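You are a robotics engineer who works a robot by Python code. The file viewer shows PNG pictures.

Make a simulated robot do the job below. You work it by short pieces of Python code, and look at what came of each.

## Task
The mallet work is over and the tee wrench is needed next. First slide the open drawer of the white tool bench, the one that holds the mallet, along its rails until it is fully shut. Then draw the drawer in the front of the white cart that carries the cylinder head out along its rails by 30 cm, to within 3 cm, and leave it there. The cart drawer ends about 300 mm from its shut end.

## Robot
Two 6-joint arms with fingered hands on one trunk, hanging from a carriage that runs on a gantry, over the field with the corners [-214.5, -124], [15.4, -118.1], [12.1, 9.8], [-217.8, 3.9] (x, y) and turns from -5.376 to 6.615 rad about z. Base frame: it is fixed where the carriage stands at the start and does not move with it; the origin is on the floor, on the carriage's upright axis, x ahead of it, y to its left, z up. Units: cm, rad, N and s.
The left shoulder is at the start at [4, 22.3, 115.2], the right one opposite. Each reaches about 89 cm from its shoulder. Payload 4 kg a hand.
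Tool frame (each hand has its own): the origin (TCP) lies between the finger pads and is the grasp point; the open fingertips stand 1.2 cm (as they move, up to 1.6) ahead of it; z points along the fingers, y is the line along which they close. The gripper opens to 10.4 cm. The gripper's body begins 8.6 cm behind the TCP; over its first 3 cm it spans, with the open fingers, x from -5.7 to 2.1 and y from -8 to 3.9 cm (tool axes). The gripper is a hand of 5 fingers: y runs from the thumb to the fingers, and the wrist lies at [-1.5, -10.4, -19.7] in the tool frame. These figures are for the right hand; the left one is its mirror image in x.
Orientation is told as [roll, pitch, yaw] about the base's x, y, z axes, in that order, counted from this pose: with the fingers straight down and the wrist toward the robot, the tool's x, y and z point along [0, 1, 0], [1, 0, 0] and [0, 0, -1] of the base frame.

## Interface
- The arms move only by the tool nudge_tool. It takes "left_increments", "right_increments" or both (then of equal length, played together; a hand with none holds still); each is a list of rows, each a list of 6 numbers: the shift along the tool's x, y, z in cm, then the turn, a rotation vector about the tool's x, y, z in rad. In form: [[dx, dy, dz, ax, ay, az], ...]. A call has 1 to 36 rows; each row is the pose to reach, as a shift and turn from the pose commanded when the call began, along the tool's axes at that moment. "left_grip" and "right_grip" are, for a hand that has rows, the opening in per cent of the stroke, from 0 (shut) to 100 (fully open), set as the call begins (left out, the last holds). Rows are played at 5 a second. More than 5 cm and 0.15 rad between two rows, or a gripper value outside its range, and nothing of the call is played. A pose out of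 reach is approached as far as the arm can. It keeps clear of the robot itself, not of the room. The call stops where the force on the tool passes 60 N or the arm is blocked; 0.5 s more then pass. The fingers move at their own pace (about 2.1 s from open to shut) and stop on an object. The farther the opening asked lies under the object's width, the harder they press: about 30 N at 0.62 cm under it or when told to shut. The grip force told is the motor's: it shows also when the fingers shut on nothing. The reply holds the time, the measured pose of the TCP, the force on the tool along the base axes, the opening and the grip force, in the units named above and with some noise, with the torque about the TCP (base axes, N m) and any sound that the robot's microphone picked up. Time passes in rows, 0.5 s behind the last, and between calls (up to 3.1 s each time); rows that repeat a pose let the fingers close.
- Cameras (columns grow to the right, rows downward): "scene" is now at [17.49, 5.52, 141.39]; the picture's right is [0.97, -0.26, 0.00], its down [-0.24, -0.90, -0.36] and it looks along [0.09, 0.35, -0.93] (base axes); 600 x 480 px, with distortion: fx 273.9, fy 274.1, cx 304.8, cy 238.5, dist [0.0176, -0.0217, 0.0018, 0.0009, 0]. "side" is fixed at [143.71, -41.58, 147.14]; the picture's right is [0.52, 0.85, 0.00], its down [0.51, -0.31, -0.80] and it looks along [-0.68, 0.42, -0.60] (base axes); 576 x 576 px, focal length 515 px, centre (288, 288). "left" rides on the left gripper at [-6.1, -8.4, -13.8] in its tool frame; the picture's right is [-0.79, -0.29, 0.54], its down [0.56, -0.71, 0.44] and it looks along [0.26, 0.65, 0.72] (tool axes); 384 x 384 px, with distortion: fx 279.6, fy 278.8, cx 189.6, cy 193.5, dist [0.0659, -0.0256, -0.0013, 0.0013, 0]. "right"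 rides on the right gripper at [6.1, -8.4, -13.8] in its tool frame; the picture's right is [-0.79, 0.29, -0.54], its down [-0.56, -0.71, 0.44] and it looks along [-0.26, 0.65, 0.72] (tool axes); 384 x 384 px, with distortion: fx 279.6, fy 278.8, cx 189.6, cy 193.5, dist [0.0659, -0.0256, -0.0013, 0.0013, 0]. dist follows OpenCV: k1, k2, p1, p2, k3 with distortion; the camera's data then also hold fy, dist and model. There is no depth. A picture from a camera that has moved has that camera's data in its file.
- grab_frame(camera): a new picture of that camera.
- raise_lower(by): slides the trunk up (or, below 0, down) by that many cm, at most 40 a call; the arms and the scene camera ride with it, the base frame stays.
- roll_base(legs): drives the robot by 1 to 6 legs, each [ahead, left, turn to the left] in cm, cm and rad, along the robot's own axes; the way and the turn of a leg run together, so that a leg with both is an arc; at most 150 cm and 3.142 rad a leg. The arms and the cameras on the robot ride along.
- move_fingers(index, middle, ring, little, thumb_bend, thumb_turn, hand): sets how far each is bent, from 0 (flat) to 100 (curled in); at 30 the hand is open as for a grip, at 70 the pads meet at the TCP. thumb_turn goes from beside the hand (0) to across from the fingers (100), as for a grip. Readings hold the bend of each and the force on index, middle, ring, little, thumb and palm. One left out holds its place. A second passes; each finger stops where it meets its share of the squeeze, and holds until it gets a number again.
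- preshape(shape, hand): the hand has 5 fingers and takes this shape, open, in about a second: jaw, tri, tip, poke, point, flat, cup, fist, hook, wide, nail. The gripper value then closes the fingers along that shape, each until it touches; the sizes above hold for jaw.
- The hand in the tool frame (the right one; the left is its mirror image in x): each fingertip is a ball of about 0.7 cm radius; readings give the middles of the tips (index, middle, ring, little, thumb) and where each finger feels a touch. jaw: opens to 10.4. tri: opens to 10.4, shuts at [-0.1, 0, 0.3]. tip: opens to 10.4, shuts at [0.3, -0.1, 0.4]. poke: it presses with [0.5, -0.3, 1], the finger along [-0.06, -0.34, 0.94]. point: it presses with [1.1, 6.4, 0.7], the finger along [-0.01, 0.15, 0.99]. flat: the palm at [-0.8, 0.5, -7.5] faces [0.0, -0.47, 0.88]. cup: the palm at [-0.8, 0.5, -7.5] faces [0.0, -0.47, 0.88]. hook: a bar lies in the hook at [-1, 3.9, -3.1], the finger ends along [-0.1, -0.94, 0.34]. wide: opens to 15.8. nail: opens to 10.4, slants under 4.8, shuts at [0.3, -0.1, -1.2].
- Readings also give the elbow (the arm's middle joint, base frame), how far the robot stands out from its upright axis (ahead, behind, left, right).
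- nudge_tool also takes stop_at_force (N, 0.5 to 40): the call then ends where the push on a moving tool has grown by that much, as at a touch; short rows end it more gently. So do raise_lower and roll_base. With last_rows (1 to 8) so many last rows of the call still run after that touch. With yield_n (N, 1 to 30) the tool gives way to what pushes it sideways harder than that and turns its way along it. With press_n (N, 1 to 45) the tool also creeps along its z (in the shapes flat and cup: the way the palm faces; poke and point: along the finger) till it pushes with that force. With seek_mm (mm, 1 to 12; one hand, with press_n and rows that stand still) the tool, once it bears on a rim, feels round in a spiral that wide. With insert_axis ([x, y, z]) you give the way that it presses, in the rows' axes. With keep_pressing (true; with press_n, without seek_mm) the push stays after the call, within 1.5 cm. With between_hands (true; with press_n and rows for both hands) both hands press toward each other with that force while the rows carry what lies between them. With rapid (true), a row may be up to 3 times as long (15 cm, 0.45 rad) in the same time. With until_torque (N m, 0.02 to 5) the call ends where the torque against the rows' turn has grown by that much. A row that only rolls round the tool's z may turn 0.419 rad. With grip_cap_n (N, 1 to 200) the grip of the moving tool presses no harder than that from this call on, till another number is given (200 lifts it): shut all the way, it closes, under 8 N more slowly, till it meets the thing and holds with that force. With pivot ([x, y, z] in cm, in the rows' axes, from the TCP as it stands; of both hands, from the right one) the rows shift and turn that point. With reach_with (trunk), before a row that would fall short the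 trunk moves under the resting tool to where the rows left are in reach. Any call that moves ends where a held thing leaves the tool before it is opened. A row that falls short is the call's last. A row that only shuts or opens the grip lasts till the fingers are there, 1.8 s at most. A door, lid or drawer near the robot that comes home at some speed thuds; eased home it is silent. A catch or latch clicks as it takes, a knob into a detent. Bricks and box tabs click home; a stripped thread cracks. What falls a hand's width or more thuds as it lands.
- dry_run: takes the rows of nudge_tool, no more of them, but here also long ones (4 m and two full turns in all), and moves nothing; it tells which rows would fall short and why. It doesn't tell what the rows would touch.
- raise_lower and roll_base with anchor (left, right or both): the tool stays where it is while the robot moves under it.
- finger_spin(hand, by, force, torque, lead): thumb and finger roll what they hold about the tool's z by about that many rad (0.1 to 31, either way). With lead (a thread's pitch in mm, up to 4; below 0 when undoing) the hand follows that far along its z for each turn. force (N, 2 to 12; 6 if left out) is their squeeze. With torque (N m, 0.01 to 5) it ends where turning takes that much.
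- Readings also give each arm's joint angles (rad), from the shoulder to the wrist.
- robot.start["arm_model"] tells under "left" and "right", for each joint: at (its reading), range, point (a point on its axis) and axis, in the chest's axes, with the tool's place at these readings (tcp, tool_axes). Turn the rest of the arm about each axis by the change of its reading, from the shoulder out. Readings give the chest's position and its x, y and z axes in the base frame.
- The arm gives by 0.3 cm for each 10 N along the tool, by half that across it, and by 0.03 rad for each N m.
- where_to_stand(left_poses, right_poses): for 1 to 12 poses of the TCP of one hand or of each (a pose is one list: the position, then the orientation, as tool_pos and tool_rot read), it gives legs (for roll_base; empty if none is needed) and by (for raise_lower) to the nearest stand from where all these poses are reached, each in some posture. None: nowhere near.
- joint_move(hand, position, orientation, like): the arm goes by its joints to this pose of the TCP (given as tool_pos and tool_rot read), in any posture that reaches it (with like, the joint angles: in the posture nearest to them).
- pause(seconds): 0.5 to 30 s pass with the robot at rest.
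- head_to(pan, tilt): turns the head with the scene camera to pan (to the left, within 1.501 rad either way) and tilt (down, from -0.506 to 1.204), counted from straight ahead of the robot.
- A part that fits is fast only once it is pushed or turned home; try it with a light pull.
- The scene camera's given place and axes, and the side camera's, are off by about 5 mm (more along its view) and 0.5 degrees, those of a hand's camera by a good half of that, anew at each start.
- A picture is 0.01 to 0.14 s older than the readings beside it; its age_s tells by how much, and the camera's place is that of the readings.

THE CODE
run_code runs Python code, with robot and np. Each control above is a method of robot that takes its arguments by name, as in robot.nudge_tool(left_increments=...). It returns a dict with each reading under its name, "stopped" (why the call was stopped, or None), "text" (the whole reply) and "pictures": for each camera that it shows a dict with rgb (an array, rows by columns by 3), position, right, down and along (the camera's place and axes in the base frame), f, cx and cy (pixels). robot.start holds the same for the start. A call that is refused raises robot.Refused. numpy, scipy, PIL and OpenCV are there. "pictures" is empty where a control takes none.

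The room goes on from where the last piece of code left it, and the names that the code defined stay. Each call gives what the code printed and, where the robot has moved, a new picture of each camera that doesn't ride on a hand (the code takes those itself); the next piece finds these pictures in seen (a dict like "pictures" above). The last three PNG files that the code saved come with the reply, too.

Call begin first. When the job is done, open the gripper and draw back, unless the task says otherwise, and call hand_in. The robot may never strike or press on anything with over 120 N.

Request:
begin()

```text
The code runs in /workdir/runs/start0.
time: 0.0
left_tool_pos: [38.91, 40.69, 66.85]
left_tool_rot: [0.001, 0.001, 0.0]
left_contact_force: [-0.8, 0.3, 0.3]
left_wrist_torque: [0.0, 0.03, -0.01]
left_width: 10.39
left_grasp_force: 0.1
left_shape: jaw
left_bend: [30.0, 30.0, 30.0, 30.0, 30.0, 98.0]
left_finger forces: [0.0, 0.0, 0.0, 0.1, 0.1, 0.0]
left_fingertips: [[-1.1, 5.82, 0.28], [1.04, 5.85, 0.41], [3.1, 5.86, -0.02], [5.54, 5.55, -1.78], [-0.01, -5.85, 0.14]]
left_joint angles: [-0.372, 0.62, 0.0, 2.016, 0.386, -0.946, 0.314]
left_elbow: [-3.44, 42.22, 88.03]
right_tool_pos: [59.23, -42.48, 74.08]
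right_tool_rot: [-0.001, 0.0, 0.001]
right_contact_force: [-0.5, -0.3, 1.2]
right_wrist_torque: [0.01, 0.03, 0.02]
right_width: 10.37
right_grasp_force: 0.1
right_shape: jaw
right_bend: [30.0, 30.0, 30.0, 30.0, 30.0, 98.0]
right_finger forces: [0.0, 0.0, 0.0, 0.0, 0.0, 0.0]
right_fingertips: [[1.1, 5.8, 0.29], [-1.0, 5.92, 0.43], [-3.11, 5.92, 0.02], [-5.45, 5.49, -1.82], [0.0, -5.9, 0.22]]
right_joint angles: [0.386, 0.398, 0.0, 1.496, 0.407, -1.241, -0.031]
right_elbow: [18.8, -35.66, 86.91]
trunk travel left (down, up): [-32.5, 47.5]
robot x, y, heading: [0.08, -0.18, -0.001]
stands out: [66.8, 9.7, 49.7, 48.7]
chest position: [-0.08, -0.02, 115.16]
chest axes: [[1.0, 0.0, 0.0], [0.0, 1.0, 0.0], [0.0, 0.0, 1.0]]
head pan, tilt: [1.307, 1.201]
at 0 s; pictures: scene, side
```

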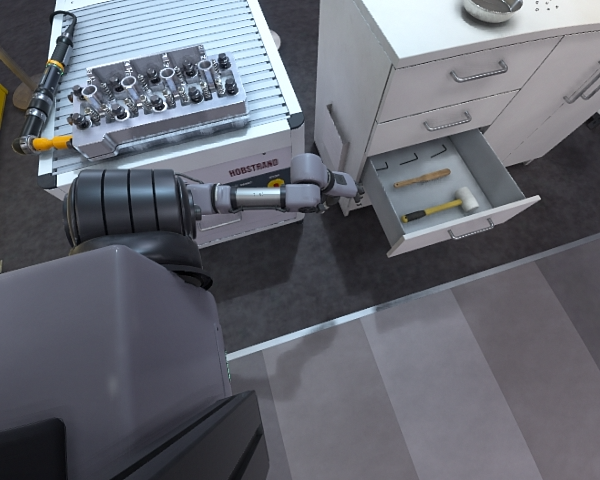

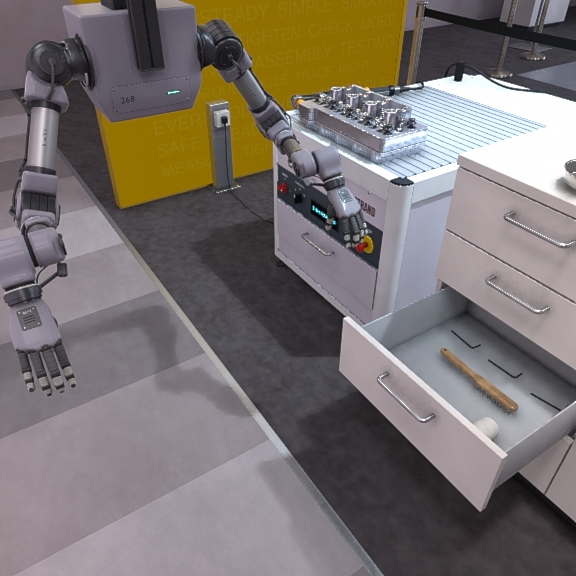

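```python
import numpy as np, cv2
from PIL import Image
s=robot.start
print(s.keys())
for k,p in s['pictures'].items():
    print(k,{a:(b if a!='rgb' else b.shape) for a,b in p.items()})
print(s['arm_model'])
def save(p,name,scale=2,crop=None):
    im=p['rgb'] if isinstance(p,dict) else p
    if crop: im=im[crop[1]:crop[3],crop[0]:crop[2]]
    im=cv2.resize(np.ascontiguousarray(im),None,fx=scale,fy=scale,interpolation=cv2.INTER_CUBIC)
    Image.fromarray(im).save(name)
save(s['pictures']['scene'],'a.png',2.5)
save(s['pictures']['side'],'b.png',2.5)
```

```text
dict_keys(['stopped', 'text', 'time', 'left_tool_pos', 'left_tool_rot', 'left_contact_force', 'left_wrist_torque', 'left_width', 'left_grasp_force', 'left_shape', 'left_bend', 'left_finger forces', 'left_fingertips', 'left_joint angles', 'left_elbow', 'right_tool_pos', 'right_tool_rot', 'right_contact_force', 'right_wrist_torque', 'right_width', 'right_grasp_force', 'right_shape', 'right_bend', 'right_finger forces', 'right_fingertips', 'right_joint angles', 'right_elbow', 'trunk travel left (down, up)', 'robot x, y, heading', 'stands out', 'chest position', 'chest axes', 'head pan, tilt', 'pictures', 'arm_model'])
scene {'position': array([ 17.49,   5.52, 141.39]), 'right': array([ 0.9654, -0.2609,  0.    ]), 'down': array([-0.2432, -0.8998, -0.3624]), 'along': array([ 0.0946,  0.3498, -0.932 ]), 'f': 273.9, 'cx': 304.8, 'cy': 238.5, 'fy': 274.1, 'dist': array([ 0.0176, -0.0217,  0.0018,  0.0009,  0.    ]), 'model': 'radial', 'age_s': 0.026, 'rgb': (480, 600, 3)}
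right {'position': array([ 50.71, -36.43,  87.74]), 'right': array([ 0.2896, -0.7882,  0.543 ]), 'down': array([-0.7055, -0.5591, -0.4356]), 'along': array([ 0.6469, -0.2569, -0.718 ]), 'f': 279.6, 'cx': 189.6, 'cy': 193.5, 'fy': 278.8, 'dist': array([ 0.0659, -0.0256, -0.0013,  0.0013,  0.    ]), 'model': 'radial', 'age_s': 0.032, 'rgb': (384, 384, 3)}
left {'position': array([30.44, 34.59, 80.49]), 'right': array([-0.2879, -0.7887, -0.5433]), 'down': array([-0.7067,  0.5578, -0.4352]), 'along': array([ 0.6463,  0.2585, -0.7179]), 'f': 279.6, 'cx': 189.6, 'cy': 193.5, 'fy': 278.8, 'dist': array([ 0.0659, -0.0256, -0.0013,  0.0013,  0.    ]), 'model': 'radial', 'age_s': 0.029, 'rgb': (384, 384, 3)}
side {'position': array([143.71, -41.58, 147.14]), 'right': array([0.5224, 0.8527, 0.    ]), 'down': array([ 0.512 , -0.3137, -0.7996]), 'along': array([-0.6818,  0.4178, -0.6005]), 'f': 515.1, 'cx': 288.0, 'cy': 288.0, 'age_s': 0.083, 'rgb': (576, 576, 3)}
{'left': {'at': [-0.37228, 0.62012, 0.0, 2.01533, 0.38485, -0.94632, 0.31364], 'range': [[-1.15192, 2.96706], [-0.40143, 2.56563], [0.0, 0.0], [0.03491, 2.51327], [-2.86234, 2.86234], [-2.00713, 2.00713], [-3.00197, 3.00197]], 'point': [[4.0, 15.24, 0.0], [4.0, 22.3, 0.0], [0.94, 28.3, -7.82], [-3.37, 42.3, -27.19], [6.61, 41.42, -29.76], [28.48, 42.12, -28.64], [31.79, 42.12, -33.03]], 'axis': [[0.0, -1.0, 0.0], [0.9315, 0.0, -0.3637], [0.0, 0.0, 0.0], [-0.2113, -0.8138, -0.5413], [-0.9683, 0.2499, 0.0024], [-0.2459, -0.9513, -0.186], [-0.602, -0.0005, 0.7985]], 'slides': [False, False, False, False, False, False, False], 'tcp': [38.93, 40.63, -48.36], 'tool_axes': [[-0.0005, 1.0, 0.0003], [1.0, 0.0005, 0.0003], [0.0003, 0.0003, -1.0]]}, 'right': {'at': [0.38607, 0.39741, 0.0, 1.49505, 0.40596, -1.24145, -0.03107], 'range':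 [[-1.15192, 2.96706], [-0.40143, 2.56563], [0.0, 0.0], [0.03491, 2.51327], [-2.86234, 2.86234], [-2.00713, 2.00713], [-3.00197, 3.00197]], 'point': [[4.0, -15.23, 0.0], [4.0, -22.3, 0.0], [7.58, -26.29, -8.82], [18.75, -35.62, -28.25], [28.98, -37.07, -27.85], [48.77, -43.94, -21.43], [52.08, -43.95, -25.83]], 'axis': [[0.0, -1.0, 0.0], [-0.9264, 0.0, -0.3766], [0.0, 0.0, 0.0], [-0.1457, -0.9221, 0.3585], [0.95, -0.0293, 0.3108], [-0.0249, -0.9995, -0.0183], [0.6018, -0.0004, -0.7987]], 'slides': [False, False, False, False, False, False, False], 'tcp': [59.22, -42.45, -41.16], 'tool_axes': [[0.0, 1.0, -0.0004], [1.0, 0.0, 0.0], [0.0, -0.0004, -1.0]]}}
at 0 s; pictures: a.png, b.png
```

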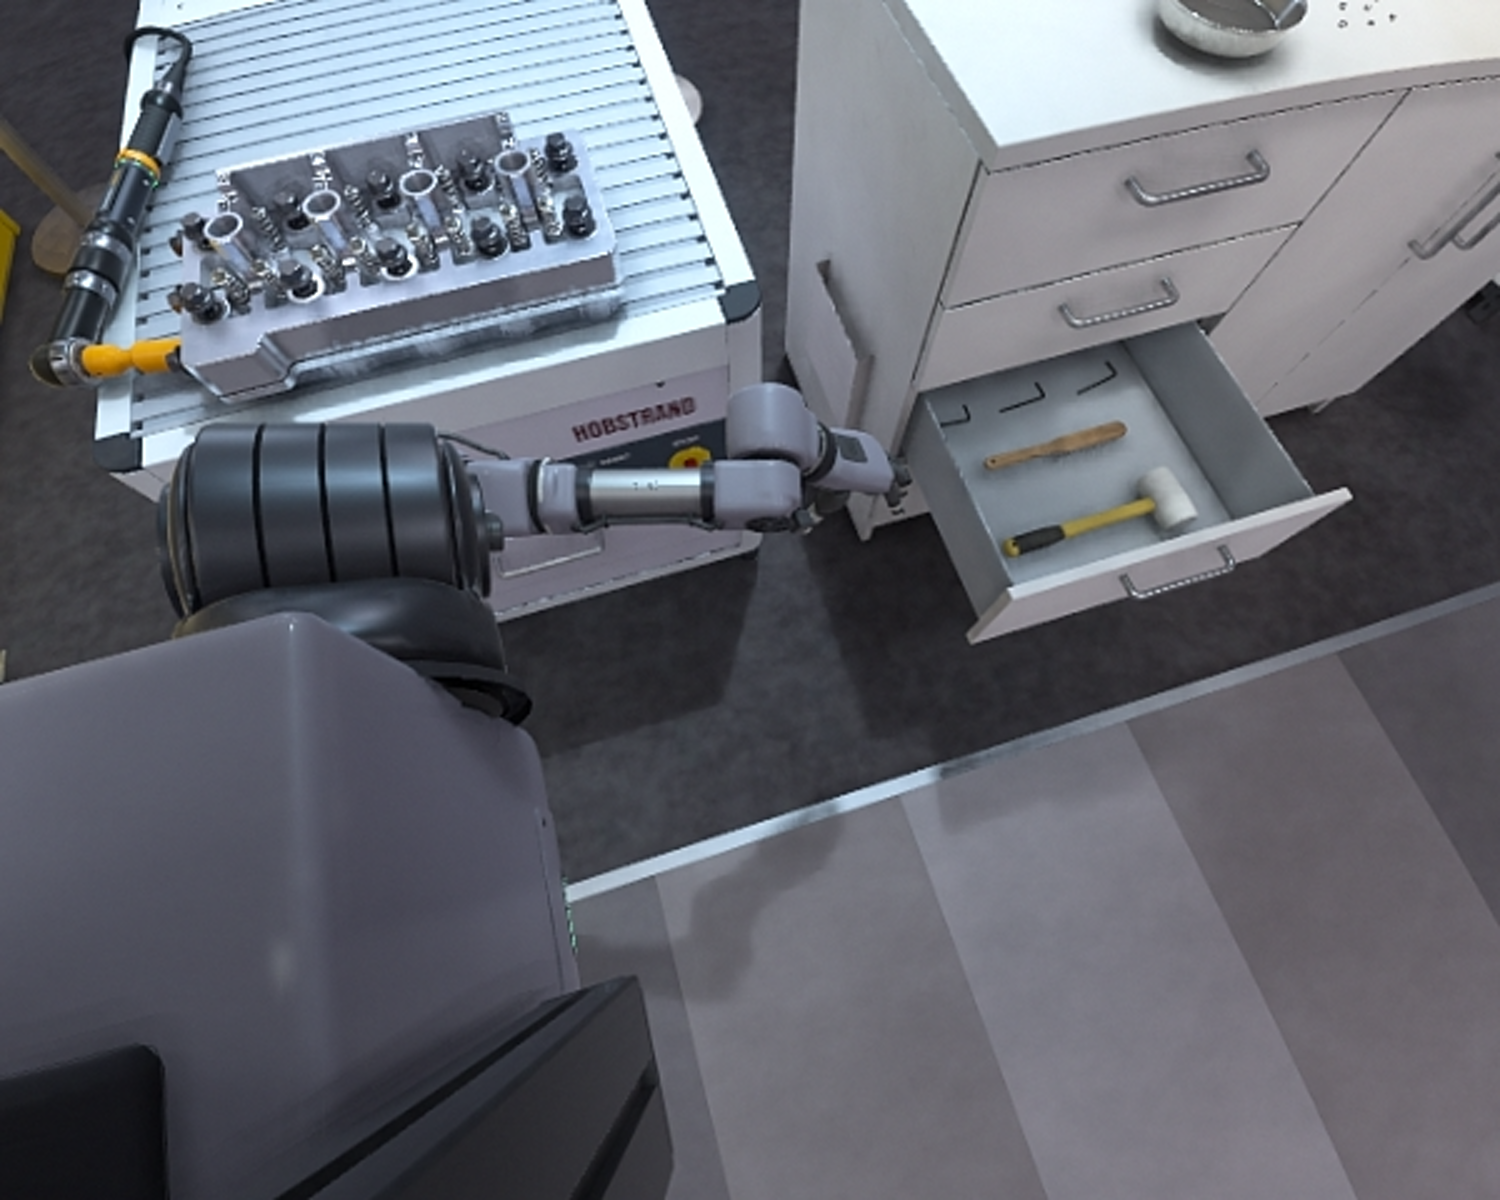

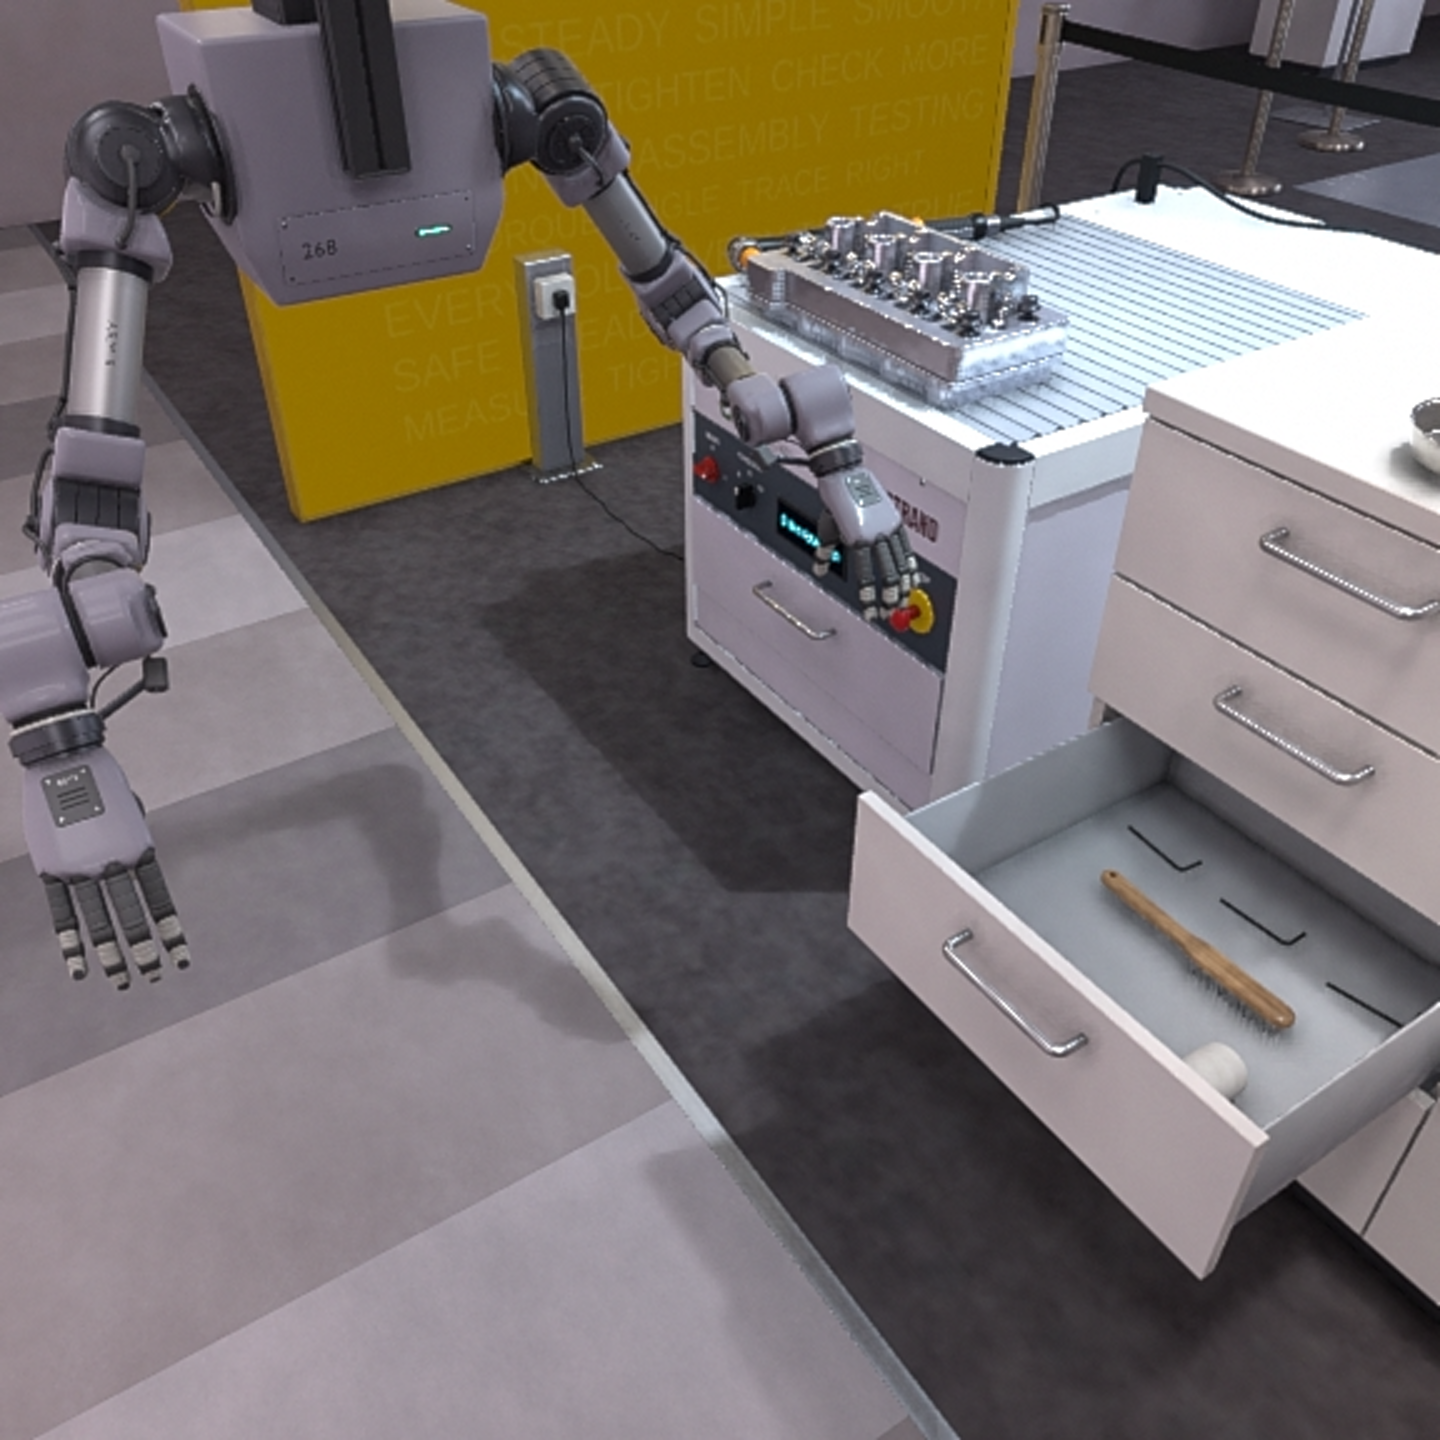

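```python
def ray(p,u,v):
    K=np.array([[p['f'],0,p['cx']],[0,p.get('fy',p['f']),p['cy']],[0,0,1.]])
    d=np.array(p.get('dist',np.zeros(5)),float)
    x,y=cv2.undistortPoints(np.array([[[u,v]]],float),K,d)[0,0]
    r=x*np.array(p['right'])+y*np.array(p['down'])+np.array(p['along'])
    return np.array(p['position'],float), r/np.linalg.norm(r)
def proj(p,X):
    X=np.atleast_2d(np.array(X,float))
    R=np.array([p['right'],p['down'],p['along']])
    C=(X-p['position'])@R.T
    K=np.array([[p['f'],0,p['cx']],[0,p.get('fy',p['f']),p['cy']],[0,0,1.]])
    d=np.array(p.get('dist',np.zeros(5)),float)
    return cv2.projectPoints(C,np.zeros(3),np.zeros(3),K,d)[0][:,0]
def tri(*obs):
    A=np.zeros((3,3));b=np.zeros(3);rs=[]
    for p,u,v in obs:
        o,r=ray(p,u,v);M=np.eye(3)-np.outer(r,r);A+=M;b+=M@o;rs.append((o,M))
    X=np.linalg.solve(A,b)
    return X,[round(float(np.linalg.norm(M@(X-o))),2) for o,M in rs]
def onplane(p,u,v,n,d):
    o,r=ray(p,u,v);n=np.array(n,float);return o+r*(d-n@o)/(n@r)
np.set_printoptions(precision=2,suppress=True)
S0=s['pictures']['scene'];D0=s['pictures']['side']
def c(u,v,k=2.5): return ((u+.5)/k-.5,(v+.5)/k-.5)
pts={'dr top left':((1010,590),(862,795)),'dr top right':((1352,492),(1262,1142)),'dr bot left':((972,642),(849,922)),
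'h3 left base':((1124,578),(965,934)),'h3 right base':((1223,550),(1082,1040)),'h3 left cor':((1135,597),(948,948)),'h3 right cor':((1232,566),(1058,1052)),
'h2 left base':((1065,308),(1236,690)),'h2 right base':((1165,284),(1370,770)),
'h1 left base':((1132,182),(1281,534)),'bench top corner':((998,148),(1147,388)),
'cart top corner':((742,298),(1005,453)),'estop':((692,463),(902,620)),'cart h r':((603,548),(818,637)),'cart h l':((503,575),(757,592)),'dr2 bl':((917,390),(1090,692))}
for k,(a,b) in pts.items():
    print(k,*tri((S0,*c(*a)),(D0,*c(*b))))
```

```text
dr top left [58.68 29.64 54.77] [0.65, 0.65]
dr top right [112.14  31.25  54.7 ] [0.49, 0.49]
dr bot left [58.84 28.77 35.12] [0.27, 0.27]
h3 left base [77.67 28.81 49.92] [0.35, 0.35]
h3 right base [93.9  29.34 49.68] [0.21, 0.21]
h3 left cor [78.12 25.96 49.71] [0.14, 0.14]
h3 right cor [93.78 26.55 49.7 ] [0.34, 0.34]
h2 left base [76.83 64.13 66.98] [0.02, 0.02]
h2 right base [92.81 64.97 66.57] [0.09, 0.09]
h1 left base [76.74 64.2  85.85] [0.13, 0.13]
bench top corner [57.38 63.54 94.07] [0.06, 0.06]
cart top corner [32.15 69.71 75.16] [0.01, 0.01]
estop [21.85 65.25 46.38] [1.1, 1.1]
cart h r [ 4.08 62.12 33.76] [0.15, 0.15]
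cart h l [-13.44  61.8   33.23] [0.13, 0.13]
dr2 bl [57.81 64.38 55.09] [0.15, 0.15]
at 0 s; pictures: none, as the robot has not moved
```

```python
from scipy.spatial.transform import Rotation as Rot
from scipy.optimize import least_squares
AM=s['arm_model']
R0=np.array([[0,1,0],[1,0,0],[0,0,-1.]]).T
def rpy2R(r): return Rot.from_euler('xyz',r).as_matrix()@R0
def R2rpy(R): return Rot.from_matrix(R@R0.T).as_euler('xyz')
def fk(h,q):
    m=AM[h];R=np.eye(3);t=np.zeros(3);P=[]
    for i in range(7):
        p=np.array(m['point'][i]);a=np.array(m['axis'][i])
        P.append(R@p+t)
        if np.linalg.norm(a)<.5: continue
        Ri=Rot.from_rotvec(a/np.linalg.norm(a)*(q[i]-m['at'][i])).as_matrix()
        t=t+R@(p-Ri@p);R=R@Ri
    return R@np.array(m['tcp'])+t,R@np.array(m['tool_axes']).T,np.array(P)
idx=[0,1,3,4,5,6]
def ik(h,p,R,q0):
    rg=np.array(AM[h]['range'])[idx]
    def f(x):
        q=np.zeros(7);q[idx]=x
        pp,RR,_=fk(h,q)
        return np.r_[pp-p,30*Rot.from_matrix(RR@R.T).as_rotvec()]
    x0=np.clip(np.array(q0)[idx],rg[:,0]+1e-3,rg[:,1]-1e-3)
    r=least_squares(f,x0,bounds=(rg[:,0],rg[:,1]))
    q=np.zeros(7);q[idx]=r.x
    return q,np.linalg.norm(r.fun)
def Rz(a): return Rot.from_euler('z',a).as_matrix()
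ims=[]
for pan,tilt in [(0.6,0.8),(-0.6,0.7),(-1.5,0.6)]:
    r=robot.head_to(pan=pan,tilt=tilt)
    p=robot.grab_frame(camera='scene')
    print(r['pictures'].keys(),p['pictures'].keys())
    ims.append(p['pictures']['scene'])
save(np.hstack([i['rgb'] for i in ims]),'a.png',1)
print(r['text'])
```

```text
dict_keys([]) dict_keys(['scene'])
dict_keys([]) dict_keys(['scene'])
dict_keys([]) dict_keys(['scene'])
time: 4.9
left_tool_pos: [38.91, 40.69, 66.85]
left_tool_rot: [0.001, 0.001, 0.0]
left_contact_force: [0.7, 0.1, -0.2]
left_wrist_torque: [-0.01, -0.03, -0.01]
left_width: 10.39
left_grasp_force: 0.1
left_shape: jaw
left_bend: [30.0, 30.0, 30.0, 30.0, 30.0, 98.0]
left_finger forces: [0.1, 0.1, 0.0, 0.0, 0.0, 0.0]
left_fingertips: [[-1.1, 5.82, 0.28], [1.04, 5.85, 0.41], [3.1, 5.86, -0.02], [5.54, 5.55, -1.78], [-0.01, -5.85, 0.14]]
left_joint angles: [-0.372, 0.62, 0.0, 2.016, 0.386, -0.946, 0.314]
left_elbow: [-3.44, 42.22, 88.03]
right_tool_pos: [59.23, -42.48, 74.08]
right_tool_rot: [-0.001, 0.0, 0.001]
right_contact_force: [-0.2, -1.4, 0.5]
right_wrist_torque: [0.03, -0.02, -0.02]
right_width: 10.37
right_grasp_force: 0.1
right_shape: jaw
right_bend: [30.0, 30.0, 30.0, 30.0, 30.0, 98.0]
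right_finger forces: [0.1, 0.1, 0.0, 0.0, 0.0, 0.0]
right_fingertips: [[1.1, 5.8, 0.29], [-1.0, 5.92, 0.43], [-3.11, 5.92, 0.02], [-5.45, 5.49, -1.82], [0.0, -5.9, 0.22]]
right_joint angles: [0.386, 0.398, 0.0, 1.496, 0.407, -1.241, -0.031]
right_elbow: [18.8, -35.66, 86.91]
trunk travel left (down, up): [-32.5, 47.5]
robot x, y, heading: [0.08, -0.18, -0.001]
stands out: [66.8, 9.7, 49.7, 48.7]
chest position: [-0.08, -0.02, 115.16]
chest axes: [[1.0, 0.0, 0.0], [0.0, 1.0, 0.0], [0.0, 0.0, 1.0]]
head pan, tilt: [-1.499, 0.602]
at 5 s; pictures: scene, side, a.png
```

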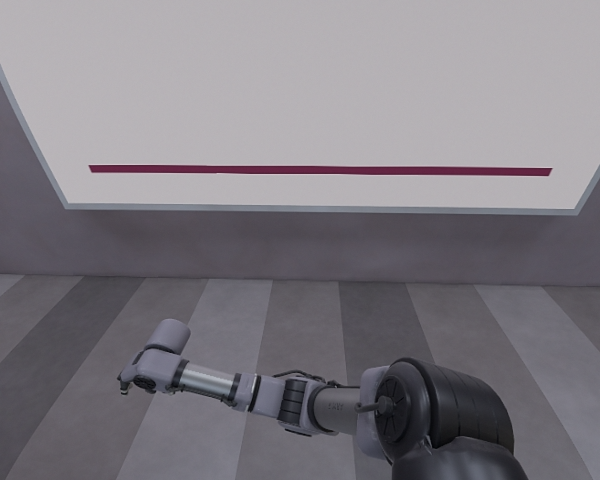

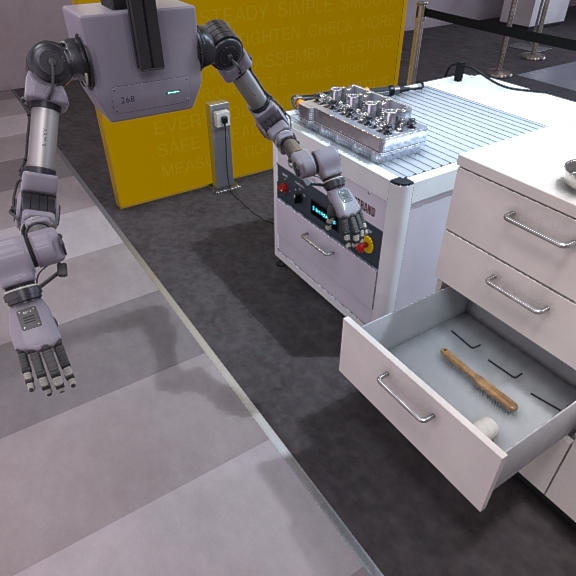

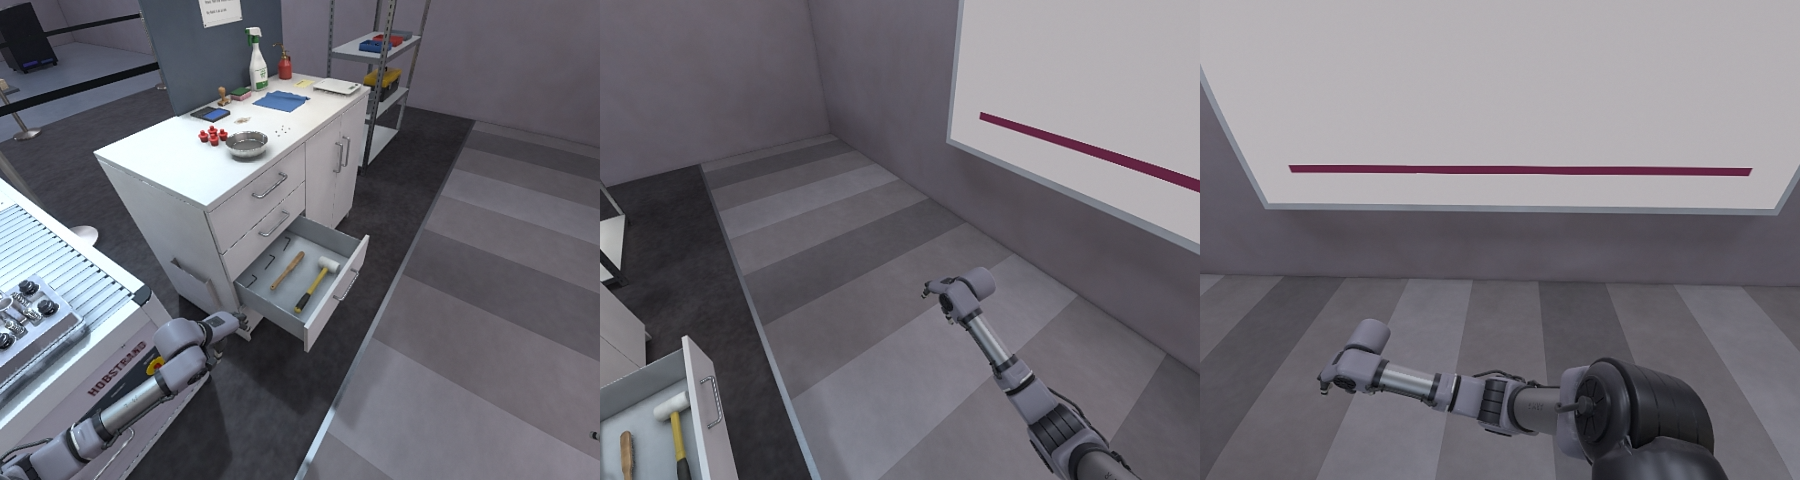

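```python
print(onplane(ims[2],300,281,[0,0,1],0))
def plan(h,base,cz,poses,q0):
    x,y,hd=base;Rc=Rz(hd);c0=np.array([x,y,cz]);out=[]
    for p,R in poses:
        q,e=ik(h,Rc.T@(np.array(p)-c0),Rc.T@R,q0);q0=q
        _,_,P=fk(h,q);P=P@Rc.T+c0
        print(np.array(p),'err %.2f'%e,q,'elb',P[3],'wr',P[5])
    return q0
qR=s['right_joint angles'];qL=s['left_joint angles']
for hd in [1.2,1.6]:
  for yaw,pit in [(1.6,-0.9),(1.1,-0.9),(0.9,-1.0)]:
    print('hd',hd,'yaw',yaw,pit)
    R=rpy2R([0,pit,yaw])
    plan('right',(10,7,hd),88,[([82,yy,48],R) for yy in (18,35,50,62)],qR)
print(rpy2R([0,-.9,1.6]))
```

```text
[  31.42 -163.36    0.  ]
hd 1.2 yaw 1.6 -0.9
[82 18 48] err 0.00 [-0.25  0.91  0.    0.71 -0.08  1.31  0.89] elb [56.69 -9.35 66.76] wr [84.14 -3.9  52.07]
[82 35 48] err 0.00 [ 0.25  0.73  0.    0.54 -0.52  1.17  1.01] elb [56.92  2.91 63.85] wr [84.14 13.1  52.07]
[82 50 48] err 2.04 [ 0.77  0.55  0.    0.04 -0.81  1.14  0.88] elb [57.04 17.21 68.88] wr [82.11 27.48 53.37]
[82 62 48] err 6.66 [ 0.89  0.41  0.    0.03 -0.85  0.9   0.85] elb [54.71 22.22 70.55] wr [77.89 37.2  55.99]
hd 1.2 yaw 1.1 -0.9
[82 18 48] err 0.00 [-0.87  1.17  0.    1.59  1.32  0.84 -0.11] elb [ 58.72 -16.57  76.95] wr [73.38 -2.24 52.08]
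[82 35 48] err 0.00 [-0.21  0.78  0.    1.5   0.99  0.24 -0.19] elb [53.93 -8.2  63.41] wr [73.38 14.76 52.08]
[82 50 48] err 0.00 [ 0.29  0.64  0.    1.14  2.38 -0.16 -1.78] elb [55.32  5.38 62.45] wr [73.39 29.75 52.08]
[82 62 48] err 0.82 [ 0.86  0.45  0.    0.31  2.55 -0.45 -2.32] elb [55.37 21.   70.09] wr [72.85 41.38 52.7 ]
hd 1.2 yaw 0.9 -1.0
[82 18 48] err 3.22 [-0.79  1.09  0.    1.38 -1.72 -0.91  3.  ] elb [ 57.44 -16.85  74.67] wr [66.69  1.43 51.33]
[82 35 48] err 1.26 [-0.18  0.8   0.    1.23 -2.12 -0.48  3.  ] elb [54.81 -7.62 63.96] wr [68.26 17.08 50.6 ]
[82 50 48] err 1.98 [ 0.27  0.54  0.    0.96 -2.47 -0.31  3.  ] elb [52.71  6.31 60.43] wr [67.6  32.13 50.94]
[82 62 48] err 3.75 [ 0.67  0.36  0.    0.5  -2.72 -0.39  3.  ] elb [51.71 19.03 64.64] wr [66.04 43.97 52.03]
hd 1.6 yaw 1.6 -0.9
[82 18 48] err 0.00 [-0.91  0.89  0.    0.7   0.64  1.53  0.63] elb [59.25 -2.82 72.18] wr [84.14 -3.9  52.07]
[82 35 48] err 0.00 [-0.72  1.    0.    0.92  0.63  1.15  0.59] elb [61.48  2.62 72.1 ] wr [84.14 13.1  52.07]
[82 50 48] err 0.00 [ 0.04  0.87  0.    0.44 -0.05  1.1   0.89] elb [58.25 16.24 65.82] wr [84.14 28.1  52.07]
[82 62 48] err 3.00 [ 0.51  0.78  0.    0.11 -0.4   1.04  0.89] elb [55.86 27.   68.09] wr [81.17 39.07 53.93]
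hd 1.6 yaw 1.1 -0.9
[82 18 48] err 10.54 [-1.15  0.94  0.    1.26 -1.57 -1.27  3.  ] elb [60.45 -4.85 76.98] wr [65.37  4.18 47.68]
[82 35 48] err 5.11 [-1.08  1.2   0.    1.33 -1.38 -1.09  3.  ] elb [64.47  2.94 79.37] wr [68.5  17.22 52.08]
[82 50 48] err 2.84 [-0.5   1.07  0.    1.13 -1.66 -0.62  3.  ] elb [62.55  7.28 72.16] wr [70.59 30.61 53.31]
[82 62 48] err 3.72 [ 0.02  0.89  0.    0.9  -2.03 -0.33  3.  ] elb [58.88 15.81 66.49] wr [69.76 42.15 53.99]
hd 1.6 yaw 0.9 -1.0
[82 18 48] err 6.78 [-1.15  0.91  0.    1.29 -1.46 -1.35  3.  ] elb [59.88 -5.58 76.66] wr [64.45  4.34 47.59]
[82 35 48] err 1.37 [-0.95  1.08  0.    1.27 -1.4  -1.11  3.  ] elb [62.76  1.03 75.98] wr [68.14 17.4  50.14]
[82 50 48] err 0.00 [-0.36  0.93  0.    1.03 -1.7  -0.72  2.94] elb [59.92  8.07 67.75] wr [69.36 31.63 49.86]
[82 62 48] err 0.56 [ 0.15  0.79  0.    0.71 -2.1  -0.52  3.  ] elb [56.34 18.98 64.44] wr [68.86 43.69 50.22]
[[-1.   -0.02 -0.02]
 [-0.03  0.62  0.78]
 [-0.    0.78 -0.62]]
at 5 s; pictures: none, as the robot has not moved
```

```python
qg=[0,0.8,0,0.8,0,0.5,0.5]
for hd,cz in [(1.3,88),(1.6,88)]:
  for X,Z,y1,yaw,pit in [(83,45,61,1.3,-0.5),(83,45,61,1.6,-0.5),(68,42,64,1.6,-0.5),(68,42,64,1.3,-0.5)]:
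    print('hd',hd,'yaw',yaw,pit)
    R=rpy2R([0,pit,yaw])
    plan('right',(10,7,hd),cz,[([X,yy,Z],R) for yy in (18,30,40,52,y1)],qg)
```

```text
hd 1.3 yaw 1.3 -0.5
[83 18 45] err 1.27 [-1.15  1.4   0.    1.43  1.23  0.78  0.22] elb [64.16 -8.09 82.89] wr [80.26 -0.39 56.07]
[83 30 45] err 0.00 [-0.54  1.08  0.    1.36  0.36  0.29  0.73] elb [60.25 -8.74 72.49] wr [79.46 11.65 57.3 ]
[83 40 45] err 0.00 [-0.03  0.85  0.    0.99 -0.78  0.43  1.54] elb [58.09  0.29 65.2 ] wr [79.46 21.64 57.29]
[83 52 45] err 0.00 [ 0.47  0.65  0.    0.56 -1.18  0.54  1.57] elb [56.62 13.98 64.95] wr [79.46 33.64 57.29]
[83 61 45] err 1.85 [ 0.89  0.5   0.    0.03 -1.11  0.52  1.18] elb [55.24 24.94 71.37] wr [77.76 41.79 58.07]
hd 1.3 yaw 1.6 -0.5
[83 18 45] err 0.00 [-0.72  1.14  0.    1.    0.16  0.94  0.86] elb [ 60.69 -10.45  75.12] wr [85.04 -0.58 57.3 ]
[83 30 45] err 0.00 [-0.2   0.98  0.    0.84 -0.46  0.88  1.21] elb [59.85 -3.52 68.57] wr [85.04 11.42 57.29]
[83 40 45] err 0.00 [ 0.24  0.83  0.    0.59 -0.9   0.94  1.34] elb [59.29  6.25 66.16] wr [85.04 21.42 57.29]
[83 52 45] err 1.35 [ 0.8   0.66  0.    0.03 -1.2   0.95  1.16] elb [58.64 20.03 71.17] wr [83.63 32.94 57.92]
[83 61 45] err 5.11 [ 0.89  0.56  0.    0.03 -1.27  0.78  1.19] elb [56.79 23.63 72.05] wr [79.98 40.02 59.42]
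hd 1.3 yaw 1.6 -0.5
[68 18 42] err 1.69 [-1.15  1.22  0.    1.67  0.88  0.71  0.09] elb [ 61.1  -13.02  80.4 ] wr [70.74 -0.43 52.48]
[68 30 42] err 0.00 [-0.69  0.98  0.    1.6   0.14  0.33  0.68] elb [ 57.44 -12.26  71.26] wr [70.04 11.42 54.3 ]
[68 40 42] err 0.00 [-0.24  0.77  0.    1.3  -0.83  0.46  1.46] elb [54.88 -4.33 63.31] wr [70.04 21.42 54.29]
[68 52 42] err 0.00 [ 0.2   0.58  0.    0.97 -1.28  0.6   1.65] elb [52.99  8.16 60.34] wr [70.05 33.42 54.29]
[68 64 42] err 0.00 [ 0.7   0.39  0.    0.32 -1.32  0.65  1.32] elb [51.27 23.42 65.65] wr [70.04 45.42 54.29]
hd 1.3 yaw 1.3 -0.5
[68 18 42] err 2.84 [-1.15  1.23  0.    1.87  1.56  0.71 -0.44] elb [ 61.41 -12.61  80.62] wr [64.68  0.24 51.22]
[68 30 42] err 0.00 [-0.82  1.28  0.    1.94  2.13  0.44 -0.92] elb [62.95 -8.86 79.04] wr [64.47 11.65 54.31]
[68 40 42] err 2.40 [-0.41  1.03  0.    1.73  2.86  0.15 -1.83] elb [59.92 -7.06 70.64] wr [64.02 19.46 53.55]
[68 52 42] err 8.51 [-0.05  0.62  0.    1.47  2.86  0.11 -2.26] elb [52.27  1.03 59.9 ] wr [59.87 29.75 48.48]
[68 64 42] err 9.35 [ 0.48  0.32  0.    0.87  2.86  0.08 -2.65] elb [47.81 19.13 60.48] wr [57.36 46.99 48.42]
hd 1.6 yaw 1.3 -0.5
[83 18 45] err 4.20 [-1.15  1.01  0.    1.04  0.94  1.03  0.51] elb [61.77 -2.95 77.81] wr [82.82 -1.23 53.59]
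[83 30 45] err 3.19 [-1.15  1.24  0.    1.29  1.32  0.81  0.26] elb [65.01  3.77 80.75] wr [81.58 11.63 54.25]
[83 40 45] err 0.67 [-1.15  1.49  0.    1.42  1.73  0.72  0.05] elb [66.5  11.39 84.13] wr [79.8  21.75 56.65]
[83 52 45] err 0.29 [-0.35  1.12  0.    1.27  1.39  0.04 -0.16] elb [63.22 10.32 72.91] wr [79.15 33.67 57.42]
[83 61 45] err 0.00 [ 0.22  0.92  0.    0.92  1.57 -0.32 -0.72] elb [59.36 20.   68.4 ] wr [79.46 42.65 57.31]
hd 1.6 yaw 1.6 -0.5
[83 18 45] err 0.91 [-1.15  1.04  0.    0.9   0.66  1.2   0.62] elb [62.28 -2.13 78.16] wr [85.87 -0.72 56.55]
[83 30 45] err 0.26 [-1.15  1.24  0.    1.13  0.88  0.96  0.52] elb [64.93  3.52 80.65] wr [85.26 11.43 57.08]
[83 40 45] err 0.00 [-0.68  1.13  0.    0.97  0.34  0.74  0.86] elb [63.43  5.65 74.59] wr [85.04 21.42 57.3 ]
[83 52 45] err 0.00 [ 0.17  0.93  0.    0.37 -0.6   0.91  1.24] elb [59.5  18.94 68.17] wr [85.04 33.42 57.29]
[83 61 45] err 2.43 [ 0.62  0.84  0.    0.03 -0.91  0.9   1.17] elb [57.38 28.09 71.06] wr [82.52 41.49 58.38]
hd 1.6 yaw 1.6 -0.5
[68 18 42] err 5.72 [-1.15  0.85  0.    1.28  0.63  1.04  0.3 ] elb [58.65 -7.03 76.03] wr [73.24 -1.   48.19]
[68 30 42] err 3.70 [-1.15  1.11  0.    1.59  1.08  0.77  0.02] elb [63.34 -0.21 79.01] wr [71.48 11.78 50.27]
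[68 40 42] err 0.64 [-1.15  1.42  0.    1.73  1.59  0.72 -0.23] elb [66.28  9.16 83.14] wr [70.18 21.56 53.62]
[68 52 42] err 0.20 [-0.49  1.05  0.    1.58  1.32  0.06 -0.26] elb [62.23  7.21 71.56] wr [69.84 33.41 54.41]
[68 64 42] err 0.00 [ 0.11  0.8   0.    1.22  1.46 -0.37 -0.73] elb [56.64 17.9  64.43] wr [70.05 45.42 54.31]
hd 1.6 yaw 1.3 -0.5
[68 18 42] err 7.63 [-1.15  0.79  0.    1.5   1.05  0.9  -0.01] elb [57.26 -8.48 75.4 ] wr [66.88 -0.8  45.68]
[68 30 42] err 4.43 [-1.15  1.16  0.    1.82  1.79  0.84 -0.51] elb [63.99  1.14 79.6 ] wr [64.2  12.67 49.49]
[68 40 42] err 0.44 [-1.15  1.51  0.    1.88  2.17  0.9  -0.55] elb [66.52 12.01 84.4 ] wr [64.37 21.78 53.85]
[68 52 42] err 0.00 [-0.48  1.17  0.    1.63  2.7   0.33 -1.41] elb [63.91  9.04 74.62] wr [64.47 33.65 54.31]
[68 64 42] err 5.01 [-0.04  0.84  0.    1.29  2.86  0.14 -1.97] elb [57.76 14.54 64.98] wr [62.67 42.55 50.69]
at 5 s; pictures: none, as the robot has not moved
```

```python
def brief(r,h=None):
    print('t',r['time'],'stopped:',r['stopped'],'base',r['robot x, y, heading'],'chest',r['chest position'])
    for hh in ([h] if h else ['left','right']):
        print(' ',hh,r[hh+'_tool_pos'],np.round(r[hh+'_tool_rot'],3).tolist(),'F',r[hh+'_contact_force'],'T',r[hh+'_wrist_torque'],'w',r[hh+'_width'],'g',r[hh+'_grasp_force'],'ff',r[hh+'_finger forces'],'elb',r[hh+'_elbow'],'q',r[hh+'_joint angles'])
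    known=set(s.keys())
    for k in r:
        if k not in known: print('  +',k,r[k])
robot.head_to(pan=0,tilt=0.9)
r=robot.roll_base(legs=[[0,-38,0],[0,0,1.3]])
brief(r)
```

```text
t 12.6 stopped: None base [0.53, -38.63, 1.313] chest [0.19, -38.5, 115.18]
  left [-29.19, 9.31, 66.81] [0.0, 0.001, 1.317] F [-0.8, 0.6, -0.8] T [0.01, 0.03, 0.0] w 10.39 g 0.0 ff [0.1, 0.1, 0.0, 0.0, 0.1, 0.0] elb [-41.54, -31.27, 88.02] q [-0.372, 0.62, 0.0, 2.016, 0.386, -0.946, 0.314]
  right [56.36, 8.03, 74.07] [-0.001, 0.0, 1.315] F [0.0, 0.0, 0.3] T [0.02, -0.01, 0.02] w 10.36 g 0.1 ff [0.0, 0.0, 0.1, 0.0, 0.0, 0.1] elb [39.52, -29.52, 87.06] q [0.386, 0.398, 0.0, 1.496, 0.405, -1.241, -0.031]
at 13 s; pictures: scene, side
```

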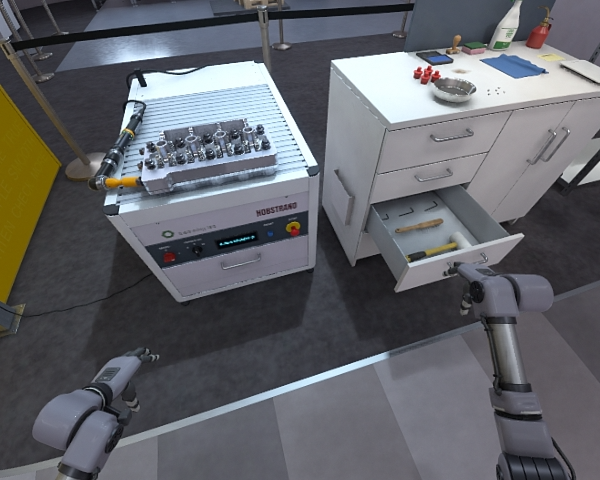

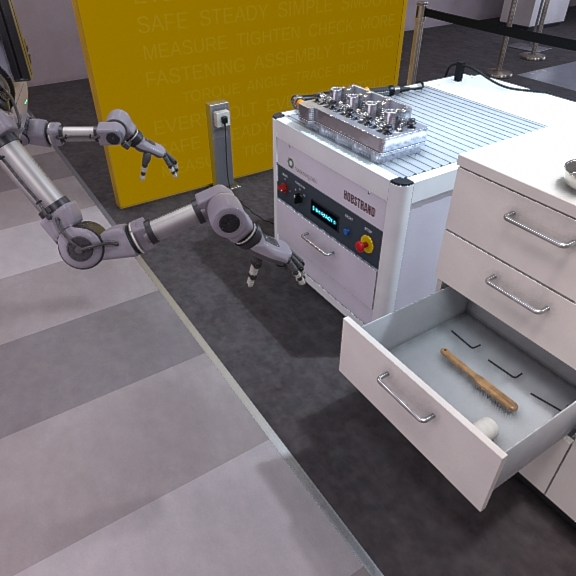

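```python
S1=seen['scene'];D1=seen['side']
save(S1,'a.png',4,(330,90,600,330))
save(S1,'b.png',4,(90,130,340,320))
last=r
def state():
    global last
    last=robot.pause(seconds=0.5);return last
def rows_to(h,p,R,st=None,step=2.5,astep=0.08,n=None):
    st=st or last
    p0=np.array(st[h+'_tool_pos']);Rr=rpy2R(st[h+'_tool_rot'])
    if R is None: R=Rr
    d=Rr.T@(np.array(p,float)-p0);w=Rot.from_matrix(Rr.T@R).as_rotvec()
    n=n or max(1,int(np.ceil(max(np.linalg.norm(d)/step,np.linalg.norm(w)/astep))))
    return [np.r_[d*k/n,w*k/n].tolist() for k in range(1,n+1)]
def go(h,p,R=None,step=2.5,astep=0.08,n=None,**kw):
    global last
    rows=rows_to(h,p,R,step=step,astep=astep,n=n)
    last=robot.nudge_tool(**{h+'_increments':rows},**kw);brief(last,h);return last
def dry(h,p,R=None,**kw):
    rr=robot.dry_run(**{h+'_increments':rows_to(h,p,R,**kw)});print(rr['text'][:600])
def rb(p,st=None):
    st=st or last
    return np.array(st['chest position'])+np.array(st['chest axes']).T@np.array(p,float)
hd=last['robot x, y, heading'][2]
pl=rb([22,36,-50]);print(pl)
dry('left',pl,rpy2R([0,0.25,hd]))
dry('left',pl,rpy2R([0,0,hd]))
plan('left',(0.19,-38.5,hd),115.2,[(pl,rpy2R([0,0.25,hd])),(pl,rpy2R([0,0,hd]))],qL)
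for X,Z,cz,yaw in [(81,45,85,1.5),(81,45,83.5,1.45)]:
    plan('right',(11,8,1.313),cz,[([X,yy,Z],rpy2R([0,-0.5,yaw])) for yy in (20,25,30,35,40,46,52,57,61)],qg)
```

```text
[-29.05  -8.1   65.17]
every row is in reach
left fingertips at the last pose, as now bent (base frame): [[-26.7, -2.9, 63.5], [-28.7, -2.3, 63.3], [-30.7, -1.7, 63.7], [-33.0, -1.0, 65.6], [-30.6, -13.6, 66.4]]
every row is in reach
left fingertips at the last pose, as now bent (base frame): [[-26.6, -2.7, 64.9], [-28.6, -2.0, 64.8], [-30.6, -1.5, 65.2], [-33.1, -1.3, 67.0], [-30.7, -13.7, 65.0]]
[-29.05  -8.1   65.17] err 0.00 [-0.81  0.63  0.    2.29  0.25 -1.04  0.47] elb [-44.65 -41.05  93.83] wr [-31.84 -12.78  86.87]
[-29.05  -8.1   65.17] err 0.00 [-0.97  0.6   0.    2.23 -0.04 -0.62  0.64] elb [-44.75 -44.83  96.59] wr [-33.17 -17.81  84.9 ]
[81 20 45] err 2.99 [-1.15  1.39  0.    1.33  0.9   0.91  0.43] elb [65.18 -6.74 79.71] wr [83.41  1.28 54.51]
[81 25 45] err 2.14 [-1.11  1.47  0.    1.42  1.02  0.8   0.36] elb [66.21 -4.32 80.72] wr [82.69  6.48 55.3 ]
[81 30 45] err 0.72 [-0.96  1.45  0.    1.49  1.01  0.6   0.34] elb [66.21 -4.08 80.18] wr [81.68 11.48 56.68]
[81 35 45] err 0.44 [-1.15  1.76  0.    1.56  1.5   0.73  0.13] elb [68.08  4.52 84.89] wr [80.93 16.23 57.73]
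[81 40 45] err 2.12 [-1.15  1.9   0.    1.58  1.68  0.71  0.08] elb [67.97  8.89 86.76] wr [80.09 20.84 59.37]
[81 46 45] err 4.40 [-1.15  2.06  0.    1.58  1.86  0.69  0.06] elb [67.04 13.87 88.8 ] wr [79.09 26.11 61.52]
[81 52 45] err 6.91 [-1.15  2.21  0.    1.56  2.    0.67  0.07] elb [65.44 18.32 90.53] wr [77.99 31.1  63.77]
[81 57 45] err 9.17 [-1.15  2.32  0.    1.53  2.09  0.64  0.1 ] elb [63.78 21.53 91.73] wr [76.95 34.99 65.64]
[81 61 45] err 11.09 [-1.15  2.4   0.    1.5   2.15  0.61  0.12] elb [62.34 23.77 92.53] wr [76.02 37.92 67.1 ]
[81 20 45] err 4.51 [-1.15  1.4   0.    1.33  0.95  0.92  0.43] elb [65.26 -6.57 78.3 ] wr [83.61  1.24 53.1 ]
[81 25 45] err 3.67 [-1.11  1.48  0.    1.42  1.08  0.8   0.35] elb [66.32 -4.02 79.38] wr [82.82  6.59 53.87]
[81 30 45] err 2.23 [-0.96  1.47  0.    1.5   1.08  0.59  0.31] elb [66.38 -3.65 78.99] wr [81.8  11.85 55.37]
[81 35 45] err 0.13 [-0.84  1.49  0.    1.6   1.24  0.42  0.16] elb [66.77 -2.51 79.49] wr [80.33 16.38 57.2 ]
[81 40 45] err 0.00 [-0.3   1.28  0.    1.48  2.41 -0.24 -1.18] elb [65.46 -2.25 73.22] wr [80.25 21.33 57.31]
[81 46 45] err 0.00 [-0.01  0.99  0.    1.45  1.56 -0.42 -0.62] elb [62.14  1.66 64.6 ] wr [80.25 27.33 57.31]
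[81 52 45] err 0.00 [ 0.26  0.8   0.    1.28  1.35 -0.59 -0.65] elb [59.79  8.71 61.14] wr [80.25 33.33 57.31]
[81 57 45] err 0.00 [ 0.47  0.68  0.    1.09  1.26 -0.66 -0.74] elb [58.23 15.09 61.  ] wr [80.25 38.33 57.31]
[81 61 45] err 0.00 [ 0.66  0.59  0.    0.88  1.23 -0.68 -0.87] elb [57.28 20.41 62.79] wr [80.25 42.33 57.31]
at 13 s; pictures: scene, side, a.png, b.png
```

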